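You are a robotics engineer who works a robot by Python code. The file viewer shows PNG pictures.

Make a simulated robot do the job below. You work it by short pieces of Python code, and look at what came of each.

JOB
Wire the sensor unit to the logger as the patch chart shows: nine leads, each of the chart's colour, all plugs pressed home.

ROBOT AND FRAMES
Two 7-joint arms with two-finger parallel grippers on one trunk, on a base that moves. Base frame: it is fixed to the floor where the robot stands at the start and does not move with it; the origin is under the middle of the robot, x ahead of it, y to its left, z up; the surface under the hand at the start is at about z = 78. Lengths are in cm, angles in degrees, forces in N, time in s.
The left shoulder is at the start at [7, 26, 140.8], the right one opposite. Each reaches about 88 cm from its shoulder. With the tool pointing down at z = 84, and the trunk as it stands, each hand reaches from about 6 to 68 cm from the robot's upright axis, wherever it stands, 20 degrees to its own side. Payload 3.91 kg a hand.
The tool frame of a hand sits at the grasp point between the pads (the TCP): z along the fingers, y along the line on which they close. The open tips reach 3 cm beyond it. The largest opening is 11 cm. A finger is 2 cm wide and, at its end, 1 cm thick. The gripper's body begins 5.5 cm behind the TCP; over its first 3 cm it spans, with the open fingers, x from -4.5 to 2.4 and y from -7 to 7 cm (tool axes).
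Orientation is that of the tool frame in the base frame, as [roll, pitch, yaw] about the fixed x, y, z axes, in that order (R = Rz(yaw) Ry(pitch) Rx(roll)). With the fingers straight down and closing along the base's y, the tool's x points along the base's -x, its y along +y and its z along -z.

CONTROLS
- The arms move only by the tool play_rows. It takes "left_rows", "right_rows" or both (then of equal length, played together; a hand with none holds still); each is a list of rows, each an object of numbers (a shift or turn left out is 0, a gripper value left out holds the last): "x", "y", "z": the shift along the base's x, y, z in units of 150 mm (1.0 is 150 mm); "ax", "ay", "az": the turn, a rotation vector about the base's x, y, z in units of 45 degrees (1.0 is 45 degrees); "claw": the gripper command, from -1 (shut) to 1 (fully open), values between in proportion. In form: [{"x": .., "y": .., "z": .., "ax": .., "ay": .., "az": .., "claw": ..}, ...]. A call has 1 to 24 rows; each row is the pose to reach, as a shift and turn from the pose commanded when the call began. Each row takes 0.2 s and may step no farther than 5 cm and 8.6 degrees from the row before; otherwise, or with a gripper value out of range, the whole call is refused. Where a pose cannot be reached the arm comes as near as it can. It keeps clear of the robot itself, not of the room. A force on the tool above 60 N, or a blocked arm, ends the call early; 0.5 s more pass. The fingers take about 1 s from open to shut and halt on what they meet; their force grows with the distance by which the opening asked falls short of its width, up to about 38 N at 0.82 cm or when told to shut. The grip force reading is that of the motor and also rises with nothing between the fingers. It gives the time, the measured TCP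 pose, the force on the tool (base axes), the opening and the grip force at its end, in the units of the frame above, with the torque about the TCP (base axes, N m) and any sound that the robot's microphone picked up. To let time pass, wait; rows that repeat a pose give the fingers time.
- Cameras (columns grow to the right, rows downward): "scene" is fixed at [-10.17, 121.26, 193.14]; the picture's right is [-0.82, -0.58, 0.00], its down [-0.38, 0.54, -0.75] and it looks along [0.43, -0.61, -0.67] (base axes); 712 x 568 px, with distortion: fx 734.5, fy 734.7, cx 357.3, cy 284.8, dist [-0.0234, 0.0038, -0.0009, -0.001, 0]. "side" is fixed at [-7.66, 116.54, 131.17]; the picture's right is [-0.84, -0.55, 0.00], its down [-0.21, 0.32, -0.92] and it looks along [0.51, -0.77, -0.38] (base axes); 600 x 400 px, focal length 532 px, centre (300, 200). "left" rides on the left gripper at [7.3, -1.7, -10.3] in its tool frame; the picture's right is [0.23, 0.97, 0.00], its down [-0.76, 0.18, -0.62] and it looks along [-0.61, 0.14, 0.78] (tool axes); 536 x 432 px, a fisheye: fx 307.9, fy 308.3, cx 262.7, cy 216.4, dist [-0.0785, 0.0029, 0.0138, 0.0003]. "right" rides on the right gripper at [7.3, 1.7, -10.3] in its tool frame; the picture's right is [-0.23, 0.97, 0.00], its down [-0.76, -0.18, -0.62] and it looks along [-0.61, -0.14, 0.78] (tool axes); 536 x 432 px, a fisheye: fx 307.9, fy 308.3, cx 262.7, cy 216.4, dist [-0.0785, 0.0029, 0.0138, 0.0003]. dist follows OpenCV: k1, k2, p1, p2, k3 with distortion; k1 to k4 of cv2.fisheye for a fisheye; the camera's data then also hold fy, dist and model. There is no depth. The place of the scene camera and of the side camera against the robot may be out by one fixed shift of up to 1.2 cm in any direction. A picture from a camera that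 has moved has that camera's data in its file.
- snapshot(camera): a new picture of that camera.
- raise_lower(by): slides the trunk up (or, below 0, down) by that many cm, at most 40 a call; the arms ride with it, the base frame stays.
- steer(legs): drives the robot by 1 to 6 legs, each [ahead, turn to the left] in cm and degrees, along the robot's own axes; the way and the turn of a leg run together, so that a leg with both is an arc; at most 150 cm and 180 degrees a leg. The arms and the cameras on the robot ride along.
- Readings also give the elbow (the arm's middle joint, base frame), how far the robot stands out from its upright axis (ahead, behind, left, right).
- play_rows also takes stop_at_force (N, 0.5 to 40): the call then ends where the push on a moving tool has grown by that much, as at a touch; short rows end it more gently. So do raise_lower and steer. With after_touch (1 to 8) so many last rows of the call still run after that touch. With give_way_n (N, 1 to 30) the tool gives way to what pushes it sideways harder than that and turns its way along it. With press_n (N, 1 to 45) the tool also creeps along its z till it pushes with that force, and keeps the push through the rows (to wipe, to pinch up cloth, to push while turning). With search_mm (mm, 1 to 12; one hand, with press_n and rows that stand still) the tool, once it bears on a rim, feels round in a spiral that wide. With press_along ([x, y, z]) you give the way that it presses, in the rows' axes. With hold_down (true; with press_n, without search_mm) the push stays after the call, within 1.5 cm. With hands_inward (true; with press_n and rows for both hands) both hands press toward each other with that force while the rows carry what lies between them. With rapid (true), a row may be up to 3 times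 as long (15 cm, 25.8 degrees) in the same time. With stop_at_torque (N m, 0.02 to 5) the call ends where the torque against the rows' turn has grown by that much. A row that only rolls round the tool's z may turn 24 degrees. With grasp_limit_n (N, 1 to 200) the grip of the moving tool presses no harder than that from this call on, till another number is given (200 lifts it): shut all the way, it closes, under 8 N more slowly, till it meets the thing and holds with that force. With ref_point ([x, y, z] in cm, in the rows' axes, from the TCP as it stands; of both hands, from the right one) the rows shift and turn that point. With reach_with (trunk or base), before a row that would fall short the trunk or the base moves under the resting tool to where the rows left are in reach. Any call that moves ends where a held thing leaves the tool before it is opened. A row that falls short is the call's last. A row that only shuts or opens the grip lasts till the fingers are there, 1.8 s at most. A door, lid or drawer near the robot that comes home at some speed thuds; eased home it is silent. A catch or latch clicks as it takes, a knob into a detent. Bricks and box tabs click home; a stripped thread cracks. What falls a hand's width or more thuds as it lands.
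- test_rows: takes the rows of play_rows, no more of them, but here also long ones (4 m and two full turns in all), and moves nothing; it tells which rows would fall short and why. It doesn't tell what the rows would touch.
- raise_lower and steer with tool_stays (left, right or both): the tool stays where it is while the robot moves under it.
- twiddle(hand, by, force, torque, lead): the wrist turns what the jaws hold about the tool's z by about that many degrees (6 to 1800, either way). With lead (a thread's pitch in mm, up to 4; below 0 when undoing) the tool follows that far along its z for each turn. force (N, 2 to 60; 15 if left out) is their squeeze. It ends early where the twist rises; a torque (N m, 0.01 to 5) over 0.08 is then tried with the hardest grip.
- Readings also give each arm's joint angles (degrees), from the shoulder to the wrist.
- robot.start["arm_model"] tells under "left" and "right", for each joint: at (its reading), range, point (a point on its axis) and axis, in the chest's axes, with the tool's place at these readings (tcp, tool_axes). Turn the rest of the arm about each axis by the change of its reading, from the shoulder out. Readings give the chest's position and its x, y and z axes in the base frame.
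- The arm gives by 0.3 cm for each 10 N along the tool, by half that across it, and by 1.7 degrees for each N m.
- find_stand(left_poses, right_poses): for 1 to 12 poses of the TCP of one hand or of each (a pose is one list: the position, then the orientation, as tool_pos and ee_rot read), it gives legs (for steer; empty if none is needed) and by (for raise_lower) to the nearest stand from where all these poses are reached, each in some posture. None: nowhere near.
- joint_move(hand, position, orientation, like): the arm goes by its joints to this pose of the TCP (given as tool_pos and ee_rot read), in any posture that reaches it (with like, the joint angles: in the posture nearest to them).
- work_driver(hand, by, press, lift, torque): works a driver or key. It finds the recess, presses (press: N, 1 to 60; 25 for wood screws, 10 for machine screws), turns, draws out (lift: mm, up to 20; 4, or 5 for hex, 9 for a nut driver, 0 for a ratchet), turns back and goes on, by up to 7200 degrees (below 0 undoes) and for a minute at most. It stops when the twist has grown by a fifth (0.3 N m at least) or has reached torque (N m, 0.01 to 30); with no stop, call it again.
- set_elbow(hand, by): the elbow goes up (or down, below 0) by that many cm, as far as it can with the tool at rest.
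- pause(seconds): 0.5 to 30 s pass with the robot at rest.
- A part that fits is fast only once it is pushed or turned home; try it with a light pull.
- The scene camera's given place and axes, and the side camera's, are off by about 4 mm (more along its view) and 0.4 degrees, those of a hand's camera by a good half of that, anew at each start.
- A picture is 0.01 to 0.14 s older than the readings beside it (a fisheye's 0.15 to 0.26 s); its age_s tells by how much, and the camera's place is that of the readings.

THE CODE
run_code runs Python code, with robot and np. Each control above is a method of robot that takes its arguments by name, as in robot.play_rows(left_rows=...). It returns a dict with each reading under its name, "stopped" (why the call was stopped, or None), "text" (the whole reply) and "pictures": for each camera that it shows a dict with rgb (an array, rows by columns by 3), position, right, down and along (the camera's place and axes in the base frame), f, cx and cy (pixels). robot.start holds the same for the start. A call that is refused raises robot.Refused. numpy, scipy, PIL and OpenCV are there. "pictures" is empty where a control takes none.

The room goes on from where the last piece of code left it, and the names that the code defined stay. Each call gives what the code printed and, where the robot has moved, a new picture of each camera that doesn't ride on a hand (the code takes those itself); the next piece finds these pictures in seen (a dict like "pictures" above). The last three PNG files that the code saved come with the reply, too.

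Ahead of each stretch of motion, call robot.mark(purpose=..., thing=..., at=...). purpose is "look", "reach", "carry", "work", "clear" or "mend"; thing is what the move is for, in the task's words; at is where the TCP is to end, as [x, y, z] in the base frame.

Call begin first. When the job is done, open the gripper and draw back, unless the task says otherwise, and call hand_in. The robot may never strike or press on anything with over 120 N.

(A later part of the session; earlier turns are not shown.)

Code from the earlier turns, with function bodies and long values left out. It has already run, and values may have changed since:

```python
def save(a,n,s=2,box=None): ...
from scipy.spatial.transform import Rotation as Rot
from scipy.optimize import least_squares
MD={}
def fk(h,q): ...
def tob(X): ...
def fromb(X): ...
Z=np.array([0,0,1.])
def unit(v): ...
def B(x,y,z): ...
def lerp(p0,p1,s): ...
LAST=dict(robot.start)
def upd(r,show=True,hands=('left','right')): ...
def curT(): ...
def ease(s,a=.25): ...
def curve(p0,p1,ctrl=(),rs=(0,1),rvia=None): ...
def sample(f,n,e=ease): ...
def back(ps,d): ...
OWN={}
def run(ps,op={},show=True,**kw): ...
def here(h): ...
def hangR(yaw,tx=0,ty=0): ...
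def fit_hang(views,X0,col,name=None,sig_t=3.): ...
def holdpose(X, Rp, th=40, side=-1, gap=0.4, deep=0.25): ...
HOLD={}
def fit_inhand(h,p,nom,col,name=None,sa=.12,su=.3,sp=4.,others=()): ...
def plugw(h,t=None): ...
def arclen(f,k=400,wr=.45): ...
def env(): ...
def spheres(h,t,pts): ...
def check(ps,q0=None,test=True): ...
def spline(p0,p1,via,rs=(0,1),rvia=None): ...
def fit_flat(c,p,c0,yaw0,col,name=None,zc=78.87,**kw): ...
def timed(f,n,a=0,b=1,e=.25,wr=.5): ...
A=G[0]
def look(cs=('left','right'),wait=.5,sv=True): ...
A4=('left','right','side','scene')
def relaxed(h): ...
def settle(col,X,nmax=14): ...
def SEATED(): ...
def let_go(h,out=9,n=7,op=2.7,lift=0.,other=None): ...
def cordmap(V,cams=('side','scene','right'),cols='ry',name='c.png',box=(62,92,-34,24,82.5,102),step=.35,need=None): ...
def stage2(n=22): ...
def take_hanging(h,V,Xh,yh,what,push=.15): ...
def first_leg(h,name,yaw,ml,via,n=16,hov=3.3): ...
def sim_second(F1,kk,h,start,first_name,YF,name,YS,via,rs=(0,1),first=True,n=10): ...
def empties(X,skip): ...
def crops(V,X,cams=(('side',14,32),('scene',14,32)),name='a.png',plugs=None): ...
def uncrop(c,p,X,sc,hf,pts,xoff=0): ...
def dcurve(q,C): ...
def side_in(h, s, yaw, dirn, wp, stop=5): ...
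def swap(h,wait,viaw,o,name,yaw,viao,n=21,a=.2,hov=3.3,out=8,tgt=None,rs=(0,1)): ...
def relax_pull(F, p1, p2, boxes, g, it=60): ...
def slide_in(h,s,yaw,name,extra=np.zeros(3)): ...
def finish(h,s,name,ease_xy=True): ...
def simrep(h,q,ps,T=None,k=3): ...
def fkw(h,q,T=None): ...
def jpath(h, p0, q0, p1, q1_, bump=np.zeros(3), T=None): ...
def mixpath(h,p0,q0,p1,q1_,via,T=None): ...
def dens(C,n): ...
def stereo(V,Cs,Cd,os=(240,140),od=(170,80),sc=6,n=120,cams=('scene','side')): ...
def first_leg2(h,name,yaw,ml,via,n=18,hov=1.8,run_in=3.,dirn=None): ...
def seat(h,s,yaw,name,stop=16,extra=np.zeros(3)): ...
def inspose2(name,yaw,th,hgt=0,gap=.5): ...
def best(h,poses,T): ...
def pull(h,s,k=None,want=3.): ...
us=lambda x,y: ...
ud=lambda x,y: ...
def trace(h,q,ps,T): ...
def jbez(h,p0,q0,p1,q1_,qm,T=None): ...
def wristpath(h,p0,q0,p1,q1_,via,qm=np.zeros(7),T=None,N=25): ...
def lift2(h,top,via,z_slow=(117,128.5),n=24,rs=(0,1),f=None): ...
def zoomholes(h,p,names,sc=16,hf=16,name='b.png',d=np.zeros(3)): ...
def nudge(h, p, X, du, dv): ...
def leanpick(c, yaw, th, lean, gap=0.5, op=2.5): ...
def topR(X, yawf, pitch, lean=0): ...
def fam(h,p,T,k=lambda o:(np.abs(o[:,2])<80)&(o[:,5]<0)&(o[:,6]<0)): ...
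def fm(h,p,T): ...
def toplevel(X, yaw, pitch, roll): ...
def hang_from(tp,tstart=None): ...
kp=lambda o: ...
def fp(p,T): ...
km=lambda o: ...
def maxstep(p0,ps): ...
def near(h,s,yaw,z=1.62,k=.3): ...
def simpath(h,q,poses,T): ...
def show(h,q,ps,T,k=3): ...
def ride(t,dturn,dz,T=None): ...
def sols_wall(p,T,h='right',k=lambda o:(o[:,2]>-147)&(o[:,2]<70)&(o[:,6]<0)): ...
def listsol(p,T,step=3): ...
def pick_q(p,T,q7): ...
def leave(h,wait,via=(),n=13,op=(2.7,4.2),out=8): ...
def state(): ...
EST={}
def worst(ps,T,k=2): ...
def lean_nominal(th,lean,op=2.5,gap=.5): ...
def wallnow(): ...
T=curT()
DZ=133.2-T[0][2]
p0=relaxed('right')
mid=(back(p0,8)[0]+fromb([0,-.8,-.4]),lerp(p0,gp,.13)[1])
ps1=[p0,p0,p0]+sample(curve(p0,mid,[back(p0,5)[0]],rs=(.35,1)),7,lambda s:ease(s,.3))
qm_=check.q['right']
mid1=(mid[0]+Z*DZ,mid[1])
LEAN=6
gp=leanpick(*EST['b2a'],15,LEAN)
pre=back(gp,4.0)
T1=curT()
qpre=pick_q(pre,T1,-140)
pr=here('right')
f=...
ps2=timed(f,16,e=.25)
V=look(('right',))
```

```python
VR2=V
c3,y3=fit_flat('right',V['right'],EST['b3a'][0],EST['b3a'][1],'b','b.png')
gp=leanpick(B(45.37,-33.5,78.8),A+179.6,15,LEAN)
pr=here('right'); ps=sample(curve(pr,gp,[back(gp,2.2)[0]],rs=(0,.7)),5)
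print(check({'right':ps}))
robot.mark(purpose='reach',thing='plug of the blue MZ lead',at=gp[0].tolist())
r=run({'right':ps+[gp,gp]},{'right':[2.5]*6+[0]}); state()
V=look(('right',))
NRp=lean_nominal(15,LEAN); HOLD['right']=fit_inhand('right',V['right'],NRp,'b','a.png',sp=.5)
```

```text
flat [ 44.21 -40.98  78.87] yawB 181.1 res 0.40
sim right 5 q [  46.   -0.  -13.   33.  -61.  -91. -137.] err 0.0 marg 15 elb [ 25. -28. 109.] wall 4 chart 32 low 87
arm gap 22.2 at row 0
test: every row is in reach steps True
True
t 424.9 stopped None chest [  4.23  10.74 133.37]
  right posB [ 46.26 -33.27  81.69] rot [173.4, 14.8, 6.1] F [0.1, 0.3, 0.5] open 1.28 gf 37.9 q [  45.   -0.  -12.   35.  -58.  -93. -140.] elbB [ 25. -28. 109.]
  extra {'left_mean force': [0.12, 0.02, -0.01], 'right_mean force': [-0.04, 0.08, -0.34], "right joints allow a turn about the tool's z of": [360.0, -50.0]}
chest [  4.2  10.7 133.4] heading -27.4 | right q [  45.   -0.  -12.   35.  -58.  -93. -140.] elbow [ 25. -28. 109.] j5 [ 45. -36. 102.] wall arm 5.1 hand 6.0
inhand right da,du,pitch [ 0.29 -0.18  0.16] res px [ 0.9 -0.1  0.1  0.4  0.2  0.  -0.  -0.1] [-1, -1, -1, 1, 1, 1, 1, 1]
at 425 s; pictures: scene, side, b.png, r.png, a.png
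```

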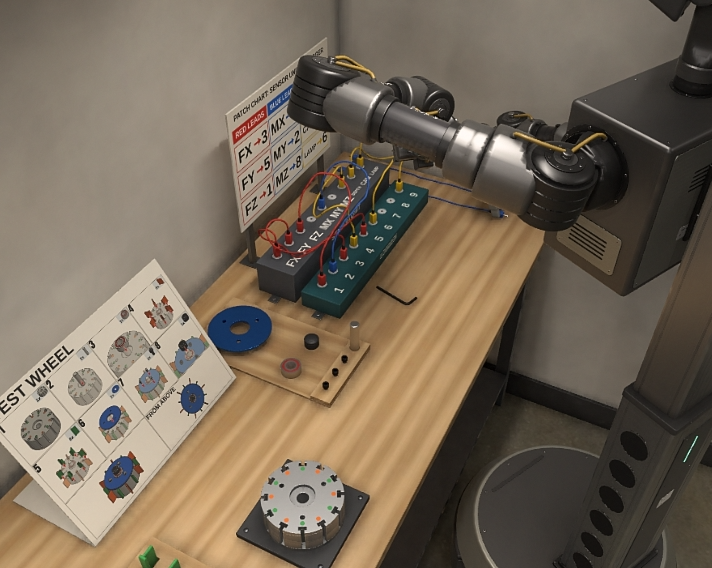

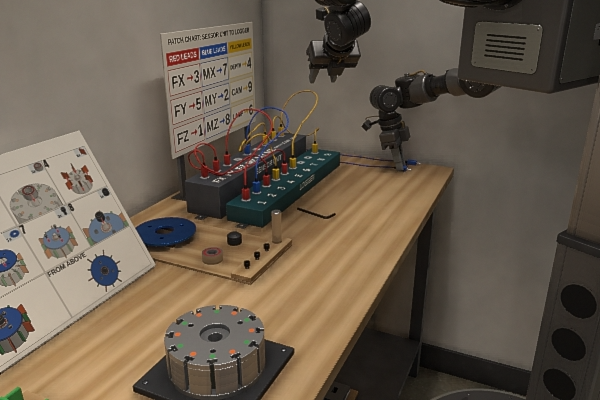

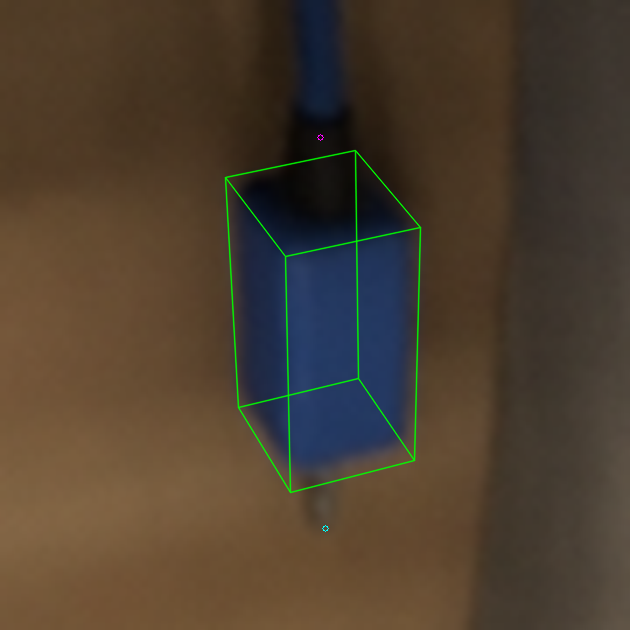

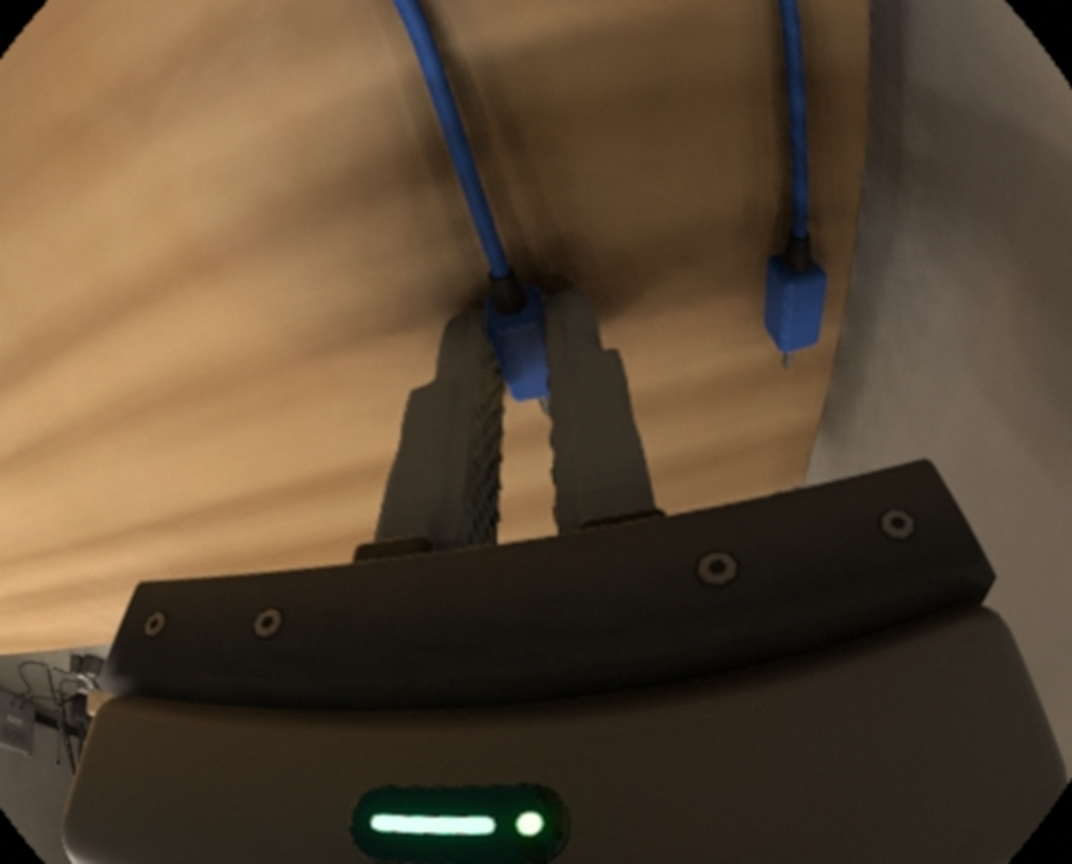

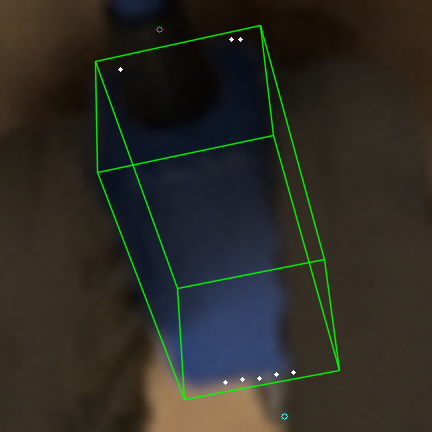

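```python
EST['b3a']=(B(44.27,-41.0,78.8),A+180.6)
T=curT(); pr=here('right'); q0=np.array(LAST['right_joint angles'],float)
TOPR=toplevel((57.5,-19.5,129),-6,10,-90); listsol(TOPR,T,5)
qt=pick_q(TOPR,T,-94); print(qt.round(0))
for qm in ([0,0,0,0,0,0,0],[0,0,0,0,0,0,-12],[0,0,0,0,10,0,-20]):
    f=wristpath('right',pr,q0,TOPR,qt,[B(43.5,-33,89),B(46.5,-29.5,101),B(52.5,-24.5,115)],np.array(qm),T); psL=timed(f,28,e=.2); print(qm,maxstep(pr,psL))
    q=show('right',q0,psL,T,3)
```

```text
[  23  -21  -14  118   -3  -46 -101] m2 wall 23.1 [ 20. -11. 102. -16.]
   [ 28  -8 -27 118  10 -46 -93] m14 wall 21.2 [ 19. -19. 102. -17.]
   [ 35   3 -41 118  24 -47 -86] m25 wall 13.4 [ 20. -26. 104. -18.]
   [ 45  12 -57 117  37 -49 -78] m26 wall 6.7 [ 21. -33. 108. -18.]
   [ 57  18 -75 117  51 -52 -70] m27 wall 1.7 [ 22. -38. 114. -19.]
   [ 72  20 -95 116  65 -56 -63] m19 wall -0.9 [ 24. -41. 122. -20.]
   [  87   17 -117  115   80  -61  -56] m4 wall -0.5 [ 27. -40. 130. -21.]
[ 27. -11. -24. 118.   8. -46. -94.]
[0, 0, 0, 0, 0, 0, 0] (np.float64(3.2787898954655654), np.float64(10.816604365419145))
  0 [ 46. -33.  82.] [  45   -1  -12   35  -58  -93 -139] e0.0 m21 elb [ 25. -28. 109.] j5 [ 45. -36. 102.] wall 5.1
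  3 [ 45. -33.  84.] [  52   -2   -5   20  -52 -100 -142] e0.0 m15 elb [ 27. -28. 113.] j5 [ 47. -37. 103.] wall 4.2
  6 [ 44. -33.  86.] [  44   -5   14   40  -84 -115 -115] e0.9 m0 elb [ 25. -26. 109.] j5 [ 45. -38. 103.] wall 3.4
  9 [ 44. -33.  88.] [  21    5   -7   91  -67  -91 -124] e0.0 m17 elb [ 12. -26.  99.] j5 [ 33. -34. 105.] wall 7.5
  12 [ 44. -32.  94.] [  17   13  -14  110  -60  -80 -109] e0.0 m24 elb [  7. -29.  99.] j5 [ 28. -33. 109.] wall 8.6
  15 [ 47. -29. 103.] [  19   18  -23  119  -35  -72 -102] e0.0 m24 elb [  6. -31. 100.] j5 [ 26. -30. 112.] wall 8.3
  18 [ 51. -26. 111.] [  19   13  -25  122  -12  -64 -105] e0.0 m21 elb [  9. -29.  99.] j5 [ 27. -26. 113.] wall 11.1
  21 [ 54. -23. 119.] [  21    2  -24  122   -2  -56 -101] e0.0 m22 elb [ 13. -23.  99.] j5 [ 30. -22. 115.] wall 14.1
  24 [ 57. -20. 127.] [ 26  -8 -25 119   6 -48 -96] e0.0 m15 elb [ 18. -18. 101.] j5 [ 34. -18. 118.] wall 16.8
  27 [ 58. -20. 129.] [ 28  -8 -27 118  11 -46 -93] e0.0 m15 elb [ 19. -19. 102.] j5 [ 35. -17. 119.] wall 17.7
[0, 0, 0, 0, 0, 0, -12] (np.float64(3.398323555635142), np.float64(10.979143146257979))
  0 [ 46. -33.  82.] [  45   -1  -12   35  -58  -93 -139] e0.0 m21 elb [ 25. -28. 109.] j5 [ 45. -36. 102.] wall 5.1
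  3 [ 45. -33.  84.] [  53   -3   -5   19  -51 -100 -145] e0.0 m15 elb [ 28. -29. 113.] j5 [ 47. -37. 103.] wall 4.3
  6 [ 44. -33.  87.] [  42   -6   14   44  -84 -115 -120] e1.1 m0 elb [ 24. -26. 108.] j5 [ 44. -38. 103.] wall 3.7
  9 [ 44. -33.  88.] [  22    9  -12   92  -69  -87 -122] e0.0 m14 elb [ 11. -28. 100.] j5 [ 33. -34. 106.] wall 7.2
  12 [ 44. -31.  96.] [  18   15  -16  112  -60  -79 -113] e0.0 m23 elb [  7. -30.  99.] j5 [ 28. -32. 110.] wall 8.7
  15 [ 48. -28. 104.] [  20   20  -27  120  -29  -70 -111] e0.0 m23 elb [  6. -33. 101.] j5 [ 27. -30. 112.] wall 6.9
  18 [ 52. -25. 113.] [  21   13  -27  123   -8  -63 -113] e0.0 m21 elb [  9. -29. 100.] j5 [ 28. -26. 113.] wall 10.8
  21 [ 55. -23. 121.] [  23    1  -25  122    1  -55 -107] e0.0 m22 elb [ 14. -23.  99.] j5 [ 31. -21. 116.] wall 14.6
  24 [ 57. -20. 127.] [ 26  -8 -25 119   7 -48 -97] e0.0 m15 elb [ 18. -18. 101.] j5 [ 34. -18. 118.] wall 16.9
  27 [ 58. -20. 129.] [ 28  -8 -27 118  11 -46 -93] e0.0 m15 elb [ 19. -19. 102.] j5 [ 35. -17. 119.] wall 17.7
[0, 0, 0, 0, 10, 0, -20] (np.float64(3.3714130110372387), np.float64(11.056811694631257))
  0 [ 46. -33.  82.] [  45   -1  -12   35  -58  -93 -139] e0.0 m21 elb [ 25. -28. 109.] j5 [ 45. -36. 102.] wall 5.1
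  3 [ 45. -33.  84.] [  53   -3   -5   19  -50 -100 -145] e0.0 m15 elb [ 28. -29. 113.] j5 [ 47. -37. 103.] wall 4.3
  6 [ 44. -33.  87.] [  44   -5   14   41  -84 -115 -119] e1.0 m0 elb [ 25. -26. 108.] j5 [ 44. -38. 103.] wall 3.5
  9 [ 44. -33.  88.] [  21    7   -9   92  -68  -89 -126] e0.0 m16 elb [ 11. -27.  99.] j5 [ 33. -34. 105.] wall 7.3
  12 [ 44. -32.  95.] [  17   14  -15  111  -59  -79 -114] e0.0 m25 elb [  7. -30.  99.] j5 [ 28. -32. 109.] wall 8.7
  15 [ 48. -28. 104.] [  21   22  -31  120  -23  -70 -112] e0.0 m23 elb [  6. -34. 101.] j5 [ 26. -29. 112.] wall 5.8
  18 [ 51. -25. 112.] [  23   16  -35  123    4  -63 -117] e0.0 m21 elb [  9. -31. 100.] j5 [ 28. -25. 113.] wall 8.9
  21 [ 55. -23. 120.] [  25    5  -32  122   12  -55 -109] e0.0 m22 elb [ 14. -25. 100.] j5 [ 31. -21. 115.] wall 14.4
  24 [ 57. -20. 127.] [ 28  -4 -30 119  13 -48 -95] e0.0 m18 elb [ 18. -21. 101.] j5 [ 34. -18. 118.] wall 17.0
  27 [ 58. -20. 129.] [ 29  -6 -30 118  13 -47 -92] e0.0 m16 elb [ 19. -20. 102.] j5 [ 35. -17. 119.] wall 17.7
at 425 s; pictures: none, as the robot has not moved
```

```python
def jfit(h,p0,q0,p1,q1_,via,T,wall=6.,mg=16,N=17,wq=.012,deg=4):
    from math import comb
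    fs=spline(p0,p1,via); P=np.array([fs(s)[0] for s in np.linspace(0,1,300)]); q0=np.array(q0,float); q1_=np.array(q1_,float); rng=MD[h]['rng']
    a,b=fkw(h,q0,T),fkw(h,q1_,T)
    e0=(p0[0]-a[0],Rot.from_matrix(p0[1]@a[1].T).as_rotvec()); e1=(p1[0]-b[0],Rot.from_matrix(p1[1]@b[1].T).as_rotvec())
    def Qs(x,s):
        C=[q0]+[q0+(q1_-q0)*(i+1)/deg+x[7*i:7*i+7] for i in range(deg-1)]+[q1_]
        return sum(comb(deg,i)*s**i*(1-s)**(deg-i)*c for i,c in enumerate(C))
    def ps_(x,s):
        q=Qs(x,s); p,R,pts,_=fk(h,q); return (T[1]@p+T[0]+e0[0]*(1-s)+e1[0]*s,Rot.from_rotvec(e0[1]*(1-s)+e1[1]*s).as_matrix()@T[1]@R),q,tob(pts@T[1].T+T[0])
    def res(x):
        r=[]; Rp=p0[1]
        for s in np.r_[.02,np.linspace(0,1,N)[1:]]:
            t,q,pts=ps_(x,s); d=P-t[0]; i=np.argmin((d*d).sum(1)); tg=unit(P[min(i+1,299)]-P[max(i-1,0)]); e=d[i]-(tg*(d[i]@tg) if 0<i<299 else 0); r+=list(e*(3 if s<.2 else .7))
            r+=list(np.maximum(0,mg-np.minimum(q-rng[:,0],rng[:,1]-q))*.3); sp=spheres(h,t,pts); w0=getattr(jfit,'w0',wall); r.append(max(0,min(wall,w0+12*s)-((sp[:,1]-sp[:,3]).min()+46))*1.5)
            r+=list(np.degrees(Rot.from_matrix(t[1]@Rp.T).as_rotvec())*.12); Rp=t[1]
        return np.r_[r,x*wq]
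    x=least_squares(res,np.zeros(7*(deg-1)),max_nfev=40).x; jfit.Q=lambda s:Qs(x,s)
    return lambda s:ps_(x,float(s))[0]
jfit.w0=5.
qt=pick_q(TOPR,T,-91)
f=jfit('right',pr,q0,TOPR,qt,[B(44.6,-33,87),B(46.5,-30,100),B(52.5,-24.5,115)],T,wall=8); psL=timed(f,26,e=.2); print(maxstep(pr,psL))
q=show('right',q0,psL,T,2)
for p in psL[:8]: print(tob(p[0]).round(1),tob(p[1][:,2]).round(2),round(plugw('right',p)[0][2]+ (plugw('right',p)[1][2,0]*2.7),1))
```

```text
(np.float64(3.2268827933138935), np.float64(8.737469585820948))
  1 [ 46. -33.  82.] [  44    0  -12   38  -59  -93 -138] e0.0 m21 elb [ 24. -28. 108.] j5 [ 45. -36. 102.] wall 5.2
  3 [ 46. -33.  82.] [  37    1  -11   52  -62  -93 -128] e0.0 m22 elb [ 21. -27. 105.] j5 [ 42. -36. 101.] wall 5.6
  5 [ 45. -33.  84.] [  28    3   -7   74  -64  -93 -117] e0.0 m20 elb [ 16. -26. 101.] j5 [ 38. -35. 103.] wall 6.5
  7 [ 45. -33.  88.] [  21    3   -5   91  -62  -90 -109] e0.0 m21 elb [ 12. -25.  99.] j5 [ 33. -34. 105.] wall 7.7
  9 [ 45. -32.  93.] [  16    4   -4  105  -59  -85 -102] e0.0 m25 elb [  9. -24.  98.] j5 [ 29. -32. 107.] wall 8.2
  11 [ 46. -31.  98.] [ 15   6  -7 113 -52 -79 -95] e0.0 m29 elb [  8. -25.  98.] j5 [ 27. -31. 109.] wall 8.8
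  13 [ 48. -29. 103.] [ 16  11 -15 119 -36 -73 -91] e0.0 m25 elb [  7. -27.  98.] j5 [ 27. -29. 111.] wall 9.7
  15 [ 50. -27. 108.] [ 17  11 -20 122 -19 -67 -93] e0.0 m22 elb [  8. -27.  98.] j5 [ 27. -27. 112.] wall 10.8
  17 [ 52. -25. 113.] [ 18   6 -21 123  -9 -62 -95] e0.0 m21 elb [ 10. -25.  98.] j5 [ 28. -24. 113.] wall 12.2
  19 [ 54. -23. 119.] [ 20   0 -22 122  -3 -56 -95] e0.0 m22 elb [ 13. -22.  99.] j5 [ 30. -22. 115.] wall 13.9
  21 [ 56. -21. 124.] [ 23  -7 -22 120   2 -51 -95] e0.0 m15 elb [ 16. -18. 100.] j5 [ 33. -19. 117.] wall 15.9
  23 [ 57. -20. 128.] [ 27  -8 -26 118   9 -47 -93] e0.0 m15 elb [ 19. -19. 101.] j5 [ 34. -17. 119.] wall 17.4
  25 [ 58. -20. 129.] [ 28  -8 -27 118  11 -46 -93] e0.0 m15 elb [ 19. -19. 102.] j5 [ 35. -17. 119.] wall 17.7
[ 46.3 -33.2  81.7] [-0.26 -0.11 -0.96] 78.8
[ 46.3 -33.2  81.6] [-0.23 -0.11 -0.97] 78.6
[ 46.4 -33.2  81.6] [-0.18 -0.13 -0.98] 78.4
[ 46.3 -33.2  81.8] [-0.1  -0.15 -0.98] 78.3
[ 45.9 -33.2  82.7] [ 0.   -0.17 -0.99] 78.8
[ 45.4 -33.1  84.1] [ 0.11 -0.19 -0.98] 79.9
[ 44.9 -33.   85.9] [ 0.21 -0.21 -0.96] 81.4
[ 44.6 -32.8  88. ] [ 0.31 -0.22 -0.93] 83.3
at 425 s; pictures: none, as the robot has not moved
```

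```python
def keypath(p0,p1,via,keys):
    # position on a spline; turn from keys [(u,R)] with u the share of the way
    from scipy.spatial.transform import RotationSpline
    g=arclen(lambda s:(spline(p0,p1,via)(s)[0],np.eye(3)),200,0.)
    rs=RotationSpline([0]+[k[0] for k in keys]+[1],Rot.from_matrix([p0[1]]+[k[1] for k in keys]+[p1[1]]))
    return lambda s:(g(s)[0],rs(float(np.clip(s,0,1))).as_matrix())
via=[B(45.3,-33,87),B(46.5,-30.3,100),B(52.5,-24.5,115)]
g_=arclen(lambda s:(spline(pr,TOPR,via)(s)[0],np.eye(3)),200,0.); U=np.linspace(0,1,200); ZU=np.array([g_(u)[0][2] for u in U])
Sf=np.linspace(0,1,200); PF=[f(s) for s in Sf]; ZF=np.array([p[0][2] for p in PF])
def Rat(z): return PF[int(np.argmin(np.abs(ZF-z)+(Sf<.05)*9))][1]
keys=[(float(np.interp(z,ZU,U)),Rat(zf)) for z,zf in ((87,83),(93,90.5),(100,99),(109,109),(119,119))]
f2=keypath(pr,TOPR,via,keys); psL=timed(f2,27,e=.2); print(maxstep(pr,psL))
q=show('right',q0,psL,T,2)
for p in psL[:8]: print(tob(p[0]).round(1),tob(p[1][:,2]).round(2),round(plugw('right',p)[0][2]+ (plugw('right',p)[1][2,0]*2.7),1))
```

```text
(np.float64(3.1531749515365504), np.float64(8.291670497213001))
  0 [ 46. -33.  82.] [  45   -1  -11   35  -59  -93 -139] e0.0 m21 elb [ 25. -28. 109.] j5 [ 45. -36. 102.] wall 5.1
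  2 [ 46. -33.  83.] [  41   -1   -6   44  -66  -98 -132] e0.0 m16 elb [ 23. -27. 107.] j5 [ 44. -36. 102.] wall 4.9
  4 [ 45. -33.  86.] [  34   -5    6   64  -76 -107 -122] e0.0 m7 elb [ 21. -24. 104.] j5 [ 41. -35. 103.] wall 5.7
  6 [ 45. -33.  89.] [  22   -2   -4   90  -38 -101 -143] e0.0 m14 elb [ 14. -22.  99.] j5 [ 35. -31. 105.] wall 7.6
  8 [ 45. -32.  92.] [  17    0   -5  101  -34  -94 -134] e0.0 m20 elb [ 11. -22.  98.] j5 [ 31. -30. 106.] wall 8.2
  10 [ 46. -32.  96.] [  14    2   -7  110  -30  -87 -125] e0.0 m25 elb [  9. -22.  97.] j5 [ 29. -29. 108.] wall 8.5
  12 [ 47. -30. 100.] [  12   -1   -5  116  -27  -81 -122] e0.0 m22 elb [  8. -20.  97.] j5 [ 27. -28. 109.] wall 9.0
  14 [ 48. -29. 105.] [  11   -7    0  120  -27  -74 -121] e0.0 m15 elb [ 10. -16.  97.] j5 [ 27. -26. 110.] wall 9.8
  16 [ 50. -27. 109.] [  12   -8   -3  122  -26  -67 -111] e0.0 m15 elb [ 10. -16.  97.] j5 [ 27. -25. 111.] wall 10.9
  18 [ 52. -25. 114.] [  14   -8   -8  122  -18  -61 -105] e0.0 m15 elb [ 12. -16.  98.] j5 [ 29. -23. 113.] wall 12.4
  20 [ 54. -23. 120.] [  18   -8  -15  122   -9  -56 -100] e0.0 m15 elb [ 14. -17.  99.] j5 [ 31. -21. 115.] wall 14.2
  22 [ 56. -21. 125.] [ 23  -8 -22 120   2 -51 -96] e0.0 m15 elb [ 17. -18. 100.] j5 [ 33. -19. 117.] wall 16.1
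  24 [ 57. -20. 128.] [ 27  -8 -27 118   9 -47 -93] e0.0 m15 elb [ 19. -19. 102.] j5 [ 34. -17. 119.] wall 17.4
  26 [ 58. -20. 129.] [ 28  -8 -27 118  11 -46 -93] e0.0 m15 elb [ 19. -19. 102.] j5 [ 35. -17. 119.] wall 17.7
[ 46.3 -33.2  81.8] [-0.26 -0.1  -0.96] 78.8
[ 46.2 -33.2  82.1] [-0.24 -0.11 -0.97] 79.1
[ 46.  -33.2  82.9] [-0.2  -0.12 -0.97] 79.7
[ 45.7 -33.2  84.2] [-0.13 -0.13 -0.98] 80.8
[ 45.5 -33.1  85.9] [-0.04 -0.16 -0.99] 82.2
[ 45.2 -33.   87.5] [ 0.06 -0.18 -0.98] 83.5
[ 45.1 -32.8  89.1] [ 0.16 -0.2  -0.97] 84.7
[ 45.1 -32.6  90.5] [ 0.26 -0.21 -0.94] 86.0
at 425 s; pictures: none, as the robot has not moved
```

```python
keys=[(float(np.interp(z,ZU,U)),Rat(zf)) for z,zf in ((86.2,83.3),(92.3,90.3),(100,99),(109,109),(119,119))]
f2=keypath(pr,TOPR,via,keys); psL=timed(f2,24,e=.17,wr=.6); print(maxstep(pr,psL))
q=show('right',q0,psL,T,2); worst(psL,T,3)
print([round(plugw('right',p)[0][2]+ (plugw('right',p)[1][2,0]*2.7),1) for p in psL[:6]])
print(check({'right':psL}))
```

```text
(np.float64(3.5499374401814294), np.float64(8.696711373326446))
  1 [ 46. -33.  82.] [  43   -1   -9   40  -62  -96 -135] e0.0 m19 elb [ 24. -28. 108.] j5 [ 45. -36. 102.] wall 5.0
  3 [ 46. -33.  85.] [  34   -2    1   60  -72 -102 -123] e0.0 m11 elb [ 20. -25. 104.] j5 [ 41. -36. 103.] wall 5.4
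  5 [ 45. -33.  88.] [  25   -2    1   83  -61 -100 -124] e0.0 m15 elb [ 16. -23. 100.] j5 [ 36. -33. 105.] wall 7.5
  7 [ 45. -32.  91.] [  20   -2    1   98  -59  -94 -115] e0.0 m20 elb [ 13. -22.  99.] j5 [ 32. -32. 107.] wall 8.1
  9 [ 46. -32.  96.] [  16    0    0  108  -56  -87 -106] e0.0 m23 elb [ 10. -22.  98.] j5 [ 29. -31. 108.] wall 8.4
  11 [ 47. -30. 101.] [ 15   2  -3 116 -49 -79 -99] e0.0 m24 elb [  9. -22.  98.] j5 [ 27. -30. 110.] wall 9.1
  13 [ 48. -28. 106.] [ 15   6 -12 121 -32 -71 -96] e0.0 m23 elb [  8. -25.  98.] j5 [ 26. -28. 111.] wall 10.0
  15 [ 51. -26. 111.] [ 15   4 -15 122 -17 -64 -99] e0.0 m21 elb [  9. -23.  98.] j5 [ 27. -25. 112.] wall 11.4
  17 [ 53. -24. 116.] [ 17  -3 -16 122 -10 -59 -99] e0.0 m20 elb [ 12. -20.  98.] j5 [ 29. -22. 114.] wall 13.1
  19 [ 55. -22. 123.] [ 21  -8 -19 121  -3 -53 -97] e0.0 m15 elb [ 16. -17. 100.] j5 [ 32. -20. 116.] wall 15.3
  21 [ 57. -20. 128.] [ 27  -8 -26 119   8 -48 -94] e0.0 m15 elb [ 19. -19. 101.] j5 [ 34. -17. 119.] wall 17.2
  23 [ 58. -20. 129.] [ 28  -8 -27 118  11 -46 -93] e0.0 m15 elb [ 19. -19. 102.] j5 [ 35. -17. 119.] wall 17.7
worst wall ['3.5', '-1.5', '-5.5', '-7.9', '-8.8', '-6.3', '-2.7', '-1.1']
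[np.float64(78.9), np.float64(79.2), np.float64(79.9), np.float64(80.9), np.float64(82.1), np.float64(83.4)]
sim right 24 q [ 28.  -8. -27. 118.  11. -46. -93.] err 0.0 marg 10 elb [ 19. -19. 102.] wall 5 chart 31 low 87
arm gap 12.7 at row 23
test: every row is in reach steps False
False
at 425 s; pictures: scene, side
```

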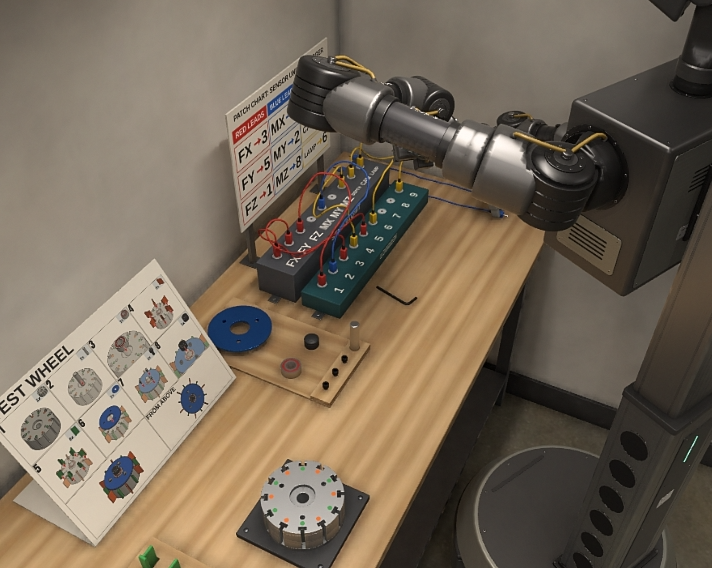

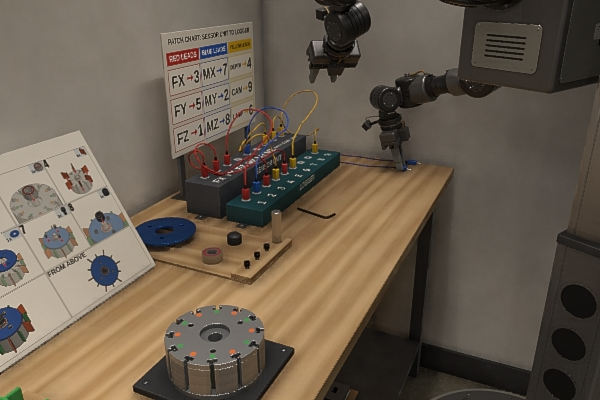

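```python
psL=timed(f2,27,e=.17,wr=.6); print(maxstep(pr,psL))
robot.mark(purpose='carry',thing='blue MZ lead, lifted so that its other plug hangs free',at=TOPR[0].tolist())
r=run({'right':psL[:10]},show=False); w,q=wallnow(); print('wall',w,q.round(0),r['stopped'])
o=simpath('right',q,psL[10:],curT()); wmin=min((lambda sp:(sp[:,1]-sp[:,3]).min()+46)(spheres('right',t,x[2])) for t,x in zip(psL[10:],o)); print('pred wall',wmin)
if w>4 and wmin>4 and not r['stopped']:
    r=run({'right':psL[10:]}); state()
    settle('b',B(59.7,-26.5,87.4),16)
V=look(A4,wait=0)
```

```text
(np.float64(3.1447495556537497), np.float64(7.717354005448205))
wall 8.82883574445124 [  19.   -1.    1.  102.  -64.  -91. -106.] None
pred wall 8.351381171564704
t 431.6 stopped None chest [  4.28  10.87 133.22]
  right posB [ 57.52 -19.52 128.9 ] rot [-80.1, 0.2, -87.7] F [0.6, -0.4, -0.4] open 1.28 gf 37.5 q [ 27. -10. -25. 118.   8. -46. -94.] elbB [ 19. -18. 101.]
  extra {"right joints allow a turn about the tool's z of": [0.0, -100.0]}
chest [  4.3  10.9 133.2] heading -27.4 | right q [ 27. -10. -25. 118.   8. -46. -94.] elbow [ 19. -17. 102.] j5 [ 35. -17. 119.] wall arm 22.5 hand 17.7
432.3 [-18.1  -8.5] 433.8 [-8.8 -4. ] 435.0 [-4.6 -2.3] 436.0 [-3.  -1.7] 437.4 [-1.7 -1. ] 438.1 [-1.7 -1. ] 438.7 [-1.7 -1. ]
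at 439 s; pictures: scene, side, l.png, r.png
```

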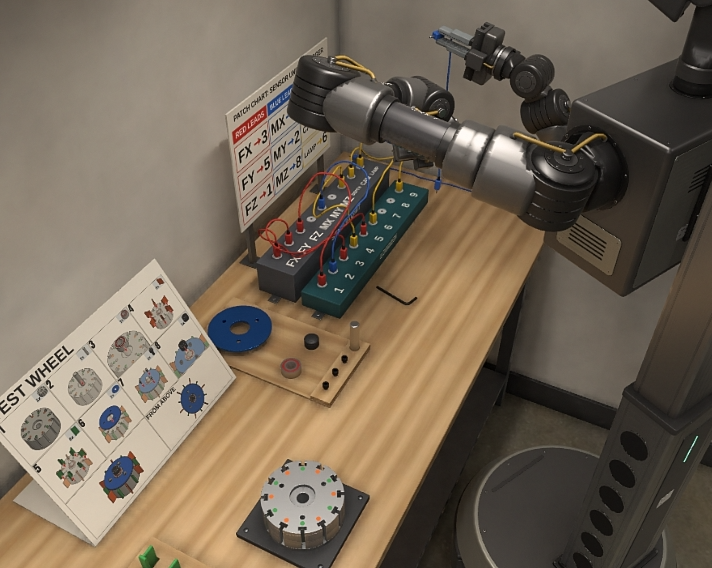

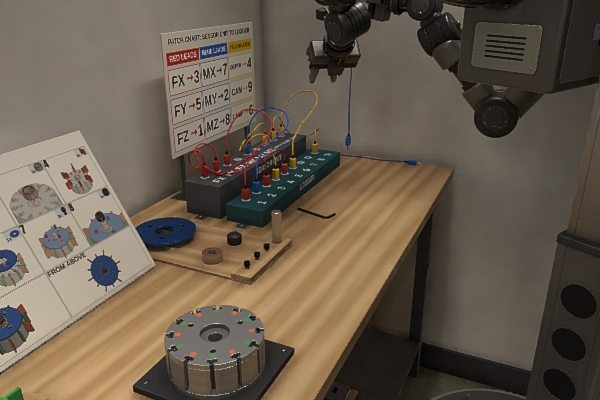

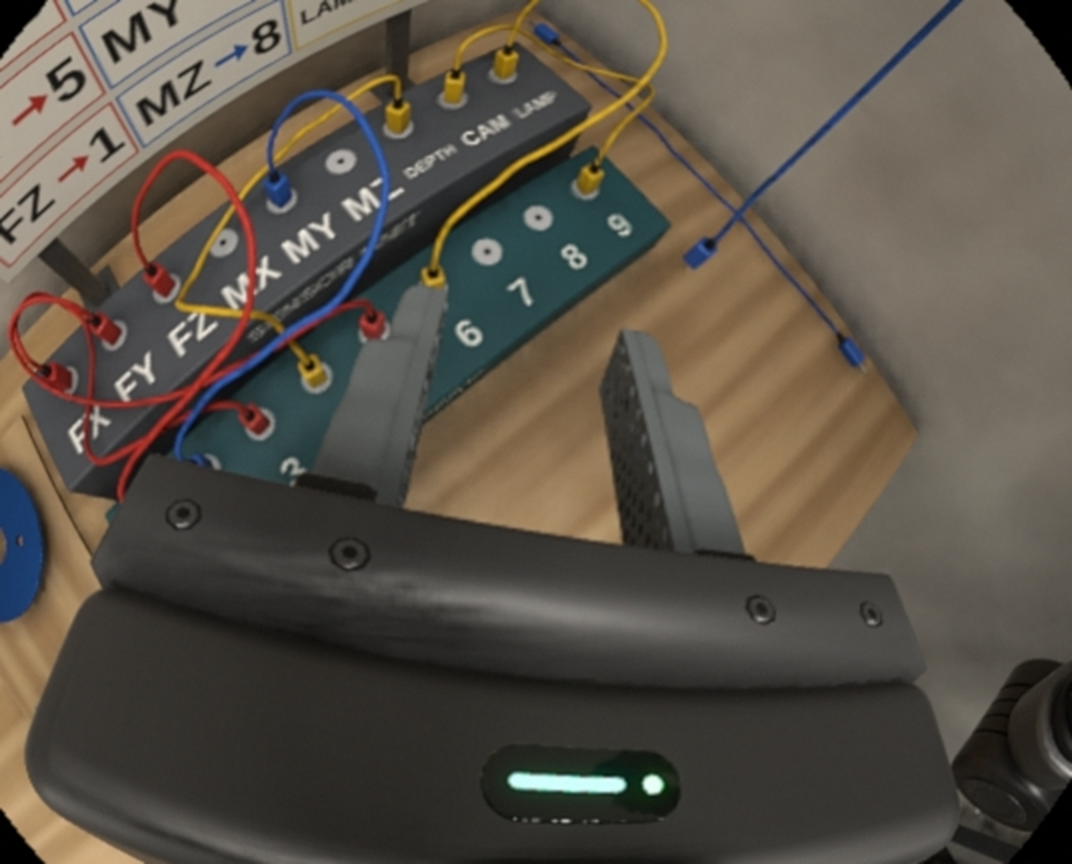

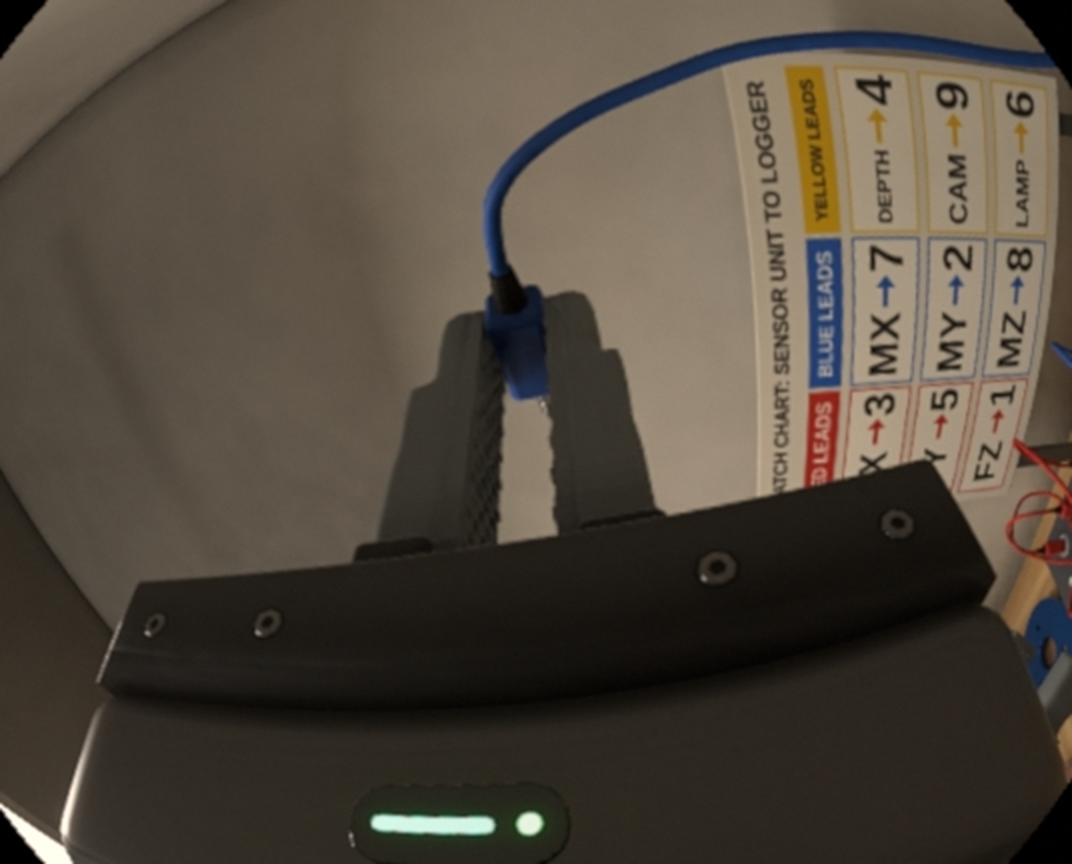

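```python
upd(robot.pause(seconds=3),False); OWN.clear(); V=look(A4,wait=0)
X,yh,tl=fit_hang([('left',V['left']),('side',V['side']),('scene',V['scene'])],B(60,-26.5,87.6),'b','a.png')
save(V['side']['rgb'],'b.png',6,(170,80,350,200)); save(V['scene']['rgb'],'c.png',6,(240,110,450,300))
```

```text
hang [ 60.39 -26.73  87.59] yawB -6.6 tilt [ 1.71 -0.67] off [-0.01 -0.    0.12  0.04  0.17 -0.07] cost 2.1
at 442 s; pictures: scene, side, a.png, b.png, c.png
```

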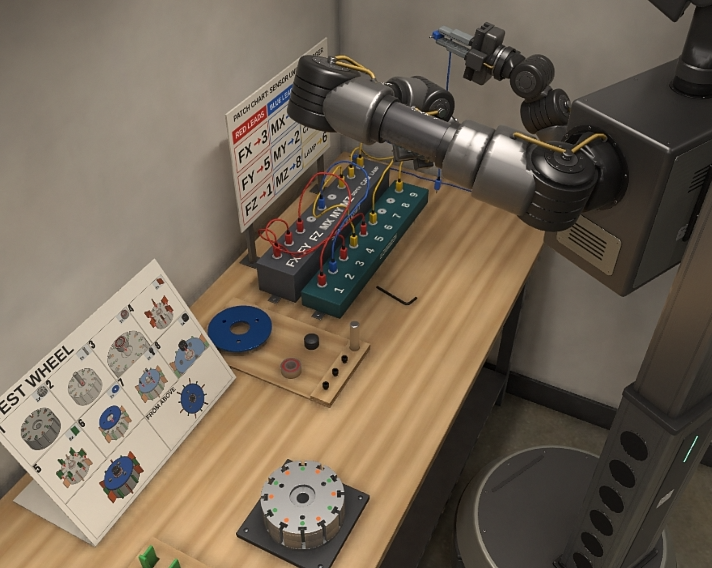

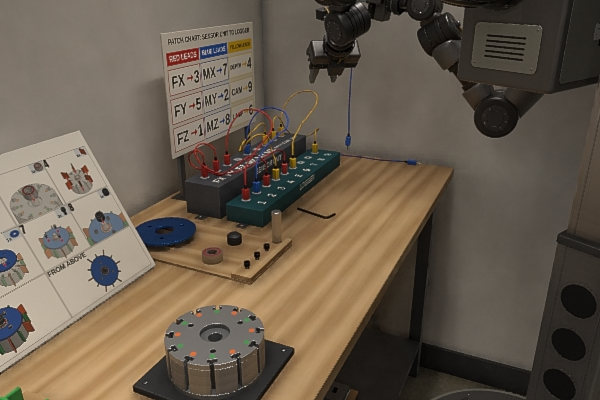

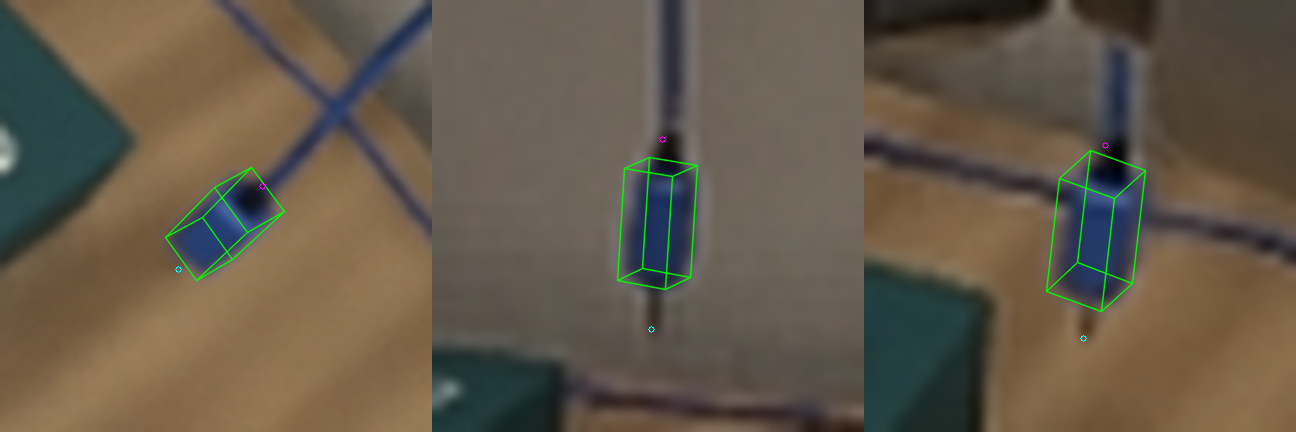

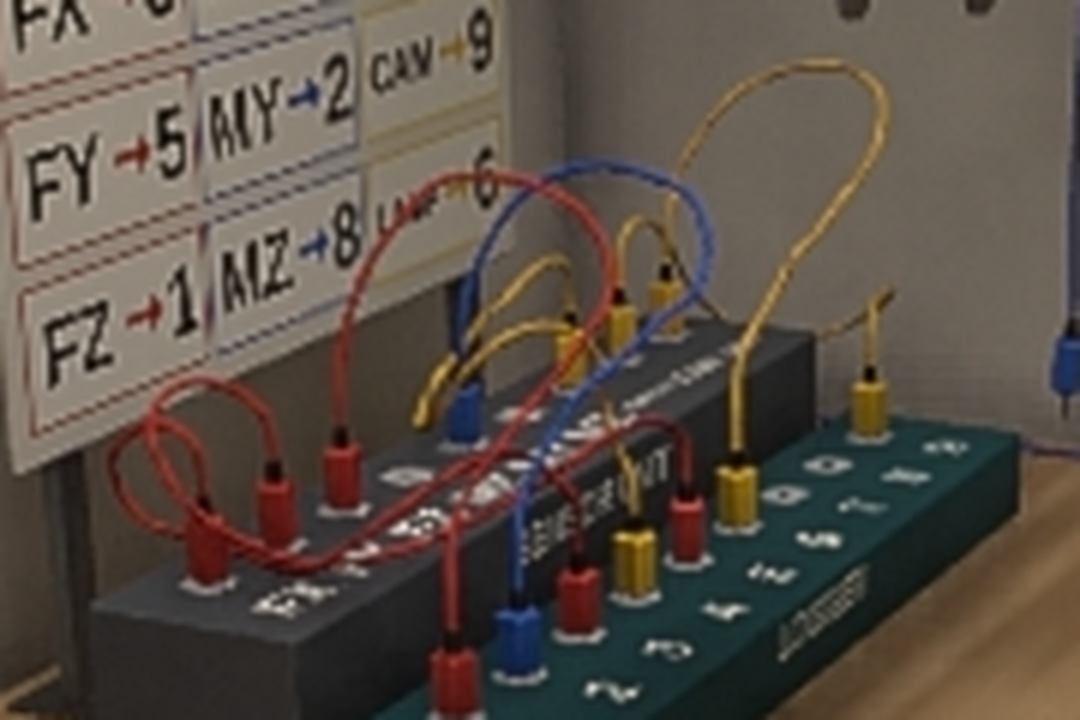

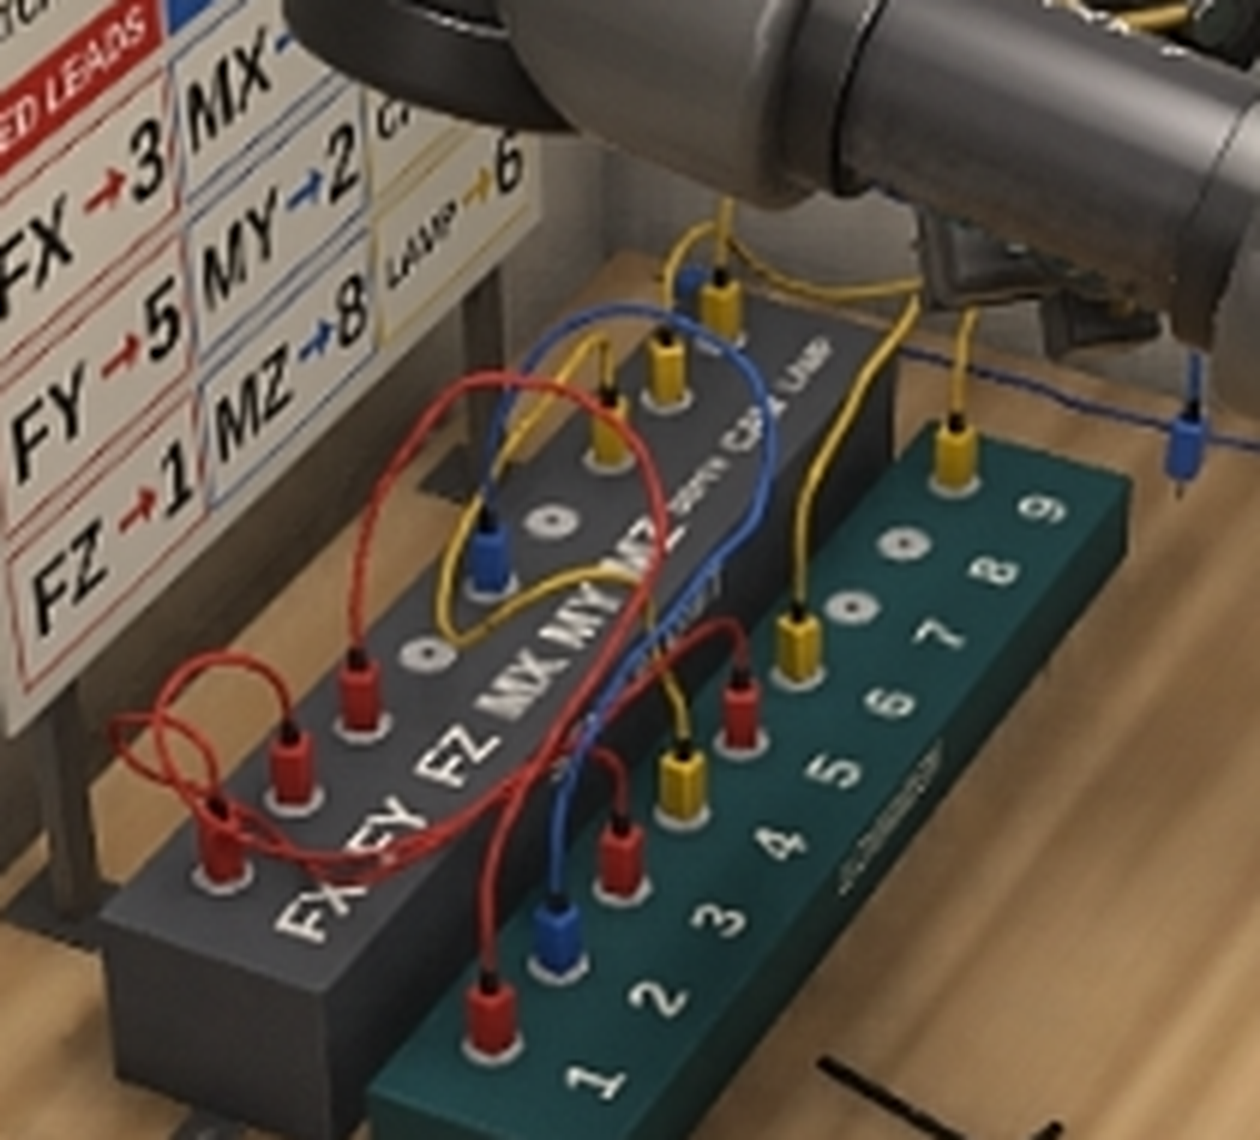

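```python
XH=X.copy(); pl=here('left')
for yb in (-7,-10,-96.6):
    gg=holdpose(XH,hangR(A+yb),gap=.5); pre=back(gg,5)
    via=[B(57.5,-9,99),B(55.5,-18,93.5)] if yb>-50 else [B(58,-9,102),B(59.5,-16,96)]
    ps_=timed(spline(pl,pre,via),14,e=.28); ps2=sample(curve(pre,gg),4)
    print(yb,tob(pre[0]),check({'left':ps_+ps2}),maxstep(pl,ps_))
    sp=np.array([spheres('left',p,np.zeros((8,3)))[:7] for p in ps_+ps2]).reshape(-1,4)
    print('gap to cords',[(np.linalg.norm(sp[:,:3]-np.array(c),axis=1)-sp[:,3]).min().round(1) for c in [(68,-19,96),(69,-14,92),(69.5,-23,99.5),(69,-5,96),(69,2,93)]])
```

```text
sim left 18 q [ 57. -21. -88.  33. -19. -69. -63.] err 0.0 marg 2 elb [ 40.   3. 114.] wall 13 chart 26 low 94
arm gap -0.4 at row 8
test: every row is in reach steps True
-7 [ 54.61 -26.03  92.59] False (np.float64(3.2411288276673695), np.float64(4.291469061151247))
gap to cords [np.float64(9.8), np.float64(9.9), np.float64(11.7), np.float64(9.7), np.float64(14.1)]
sim left 18 q [ 57. -18. -88.  39. -19. -69. -64.] err 0.0 marg 5 elb [ 42.   4. 114.] wall 13 chart 26 low 94
arm gap 0.6 at row 8
test: every row is in reach steps True
-10 [ 54.66 -25.72  92.59] False (np.float64(3.2099431729581793), np.float64(3.9923752051053913))
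gap to cords [np.float64(9.8), np.float64(9.9), np.float64(11.5), np.float64(9.6), np.float64(14.1)]
sim left 18 q [  71.    3. -117.   48.   -8.   16. -100.] err 0.0 marg 16 elb [ 53.  14. 119.] wall 18 chart 22 low 94
arm gap 11.9 at row 6
test: every row is in reach steps True
-96.6 [ 61.06 -20.95  92.59] True (np.float64(2.639523604884868), np.float64(4.660066607394302))
gap to cords [np.float64(-0.8), np.float64(2.7), np.float64(4.0), np.float64(5.5), np.float64(11.6)]
at 442 s; pictures: scene, side
```

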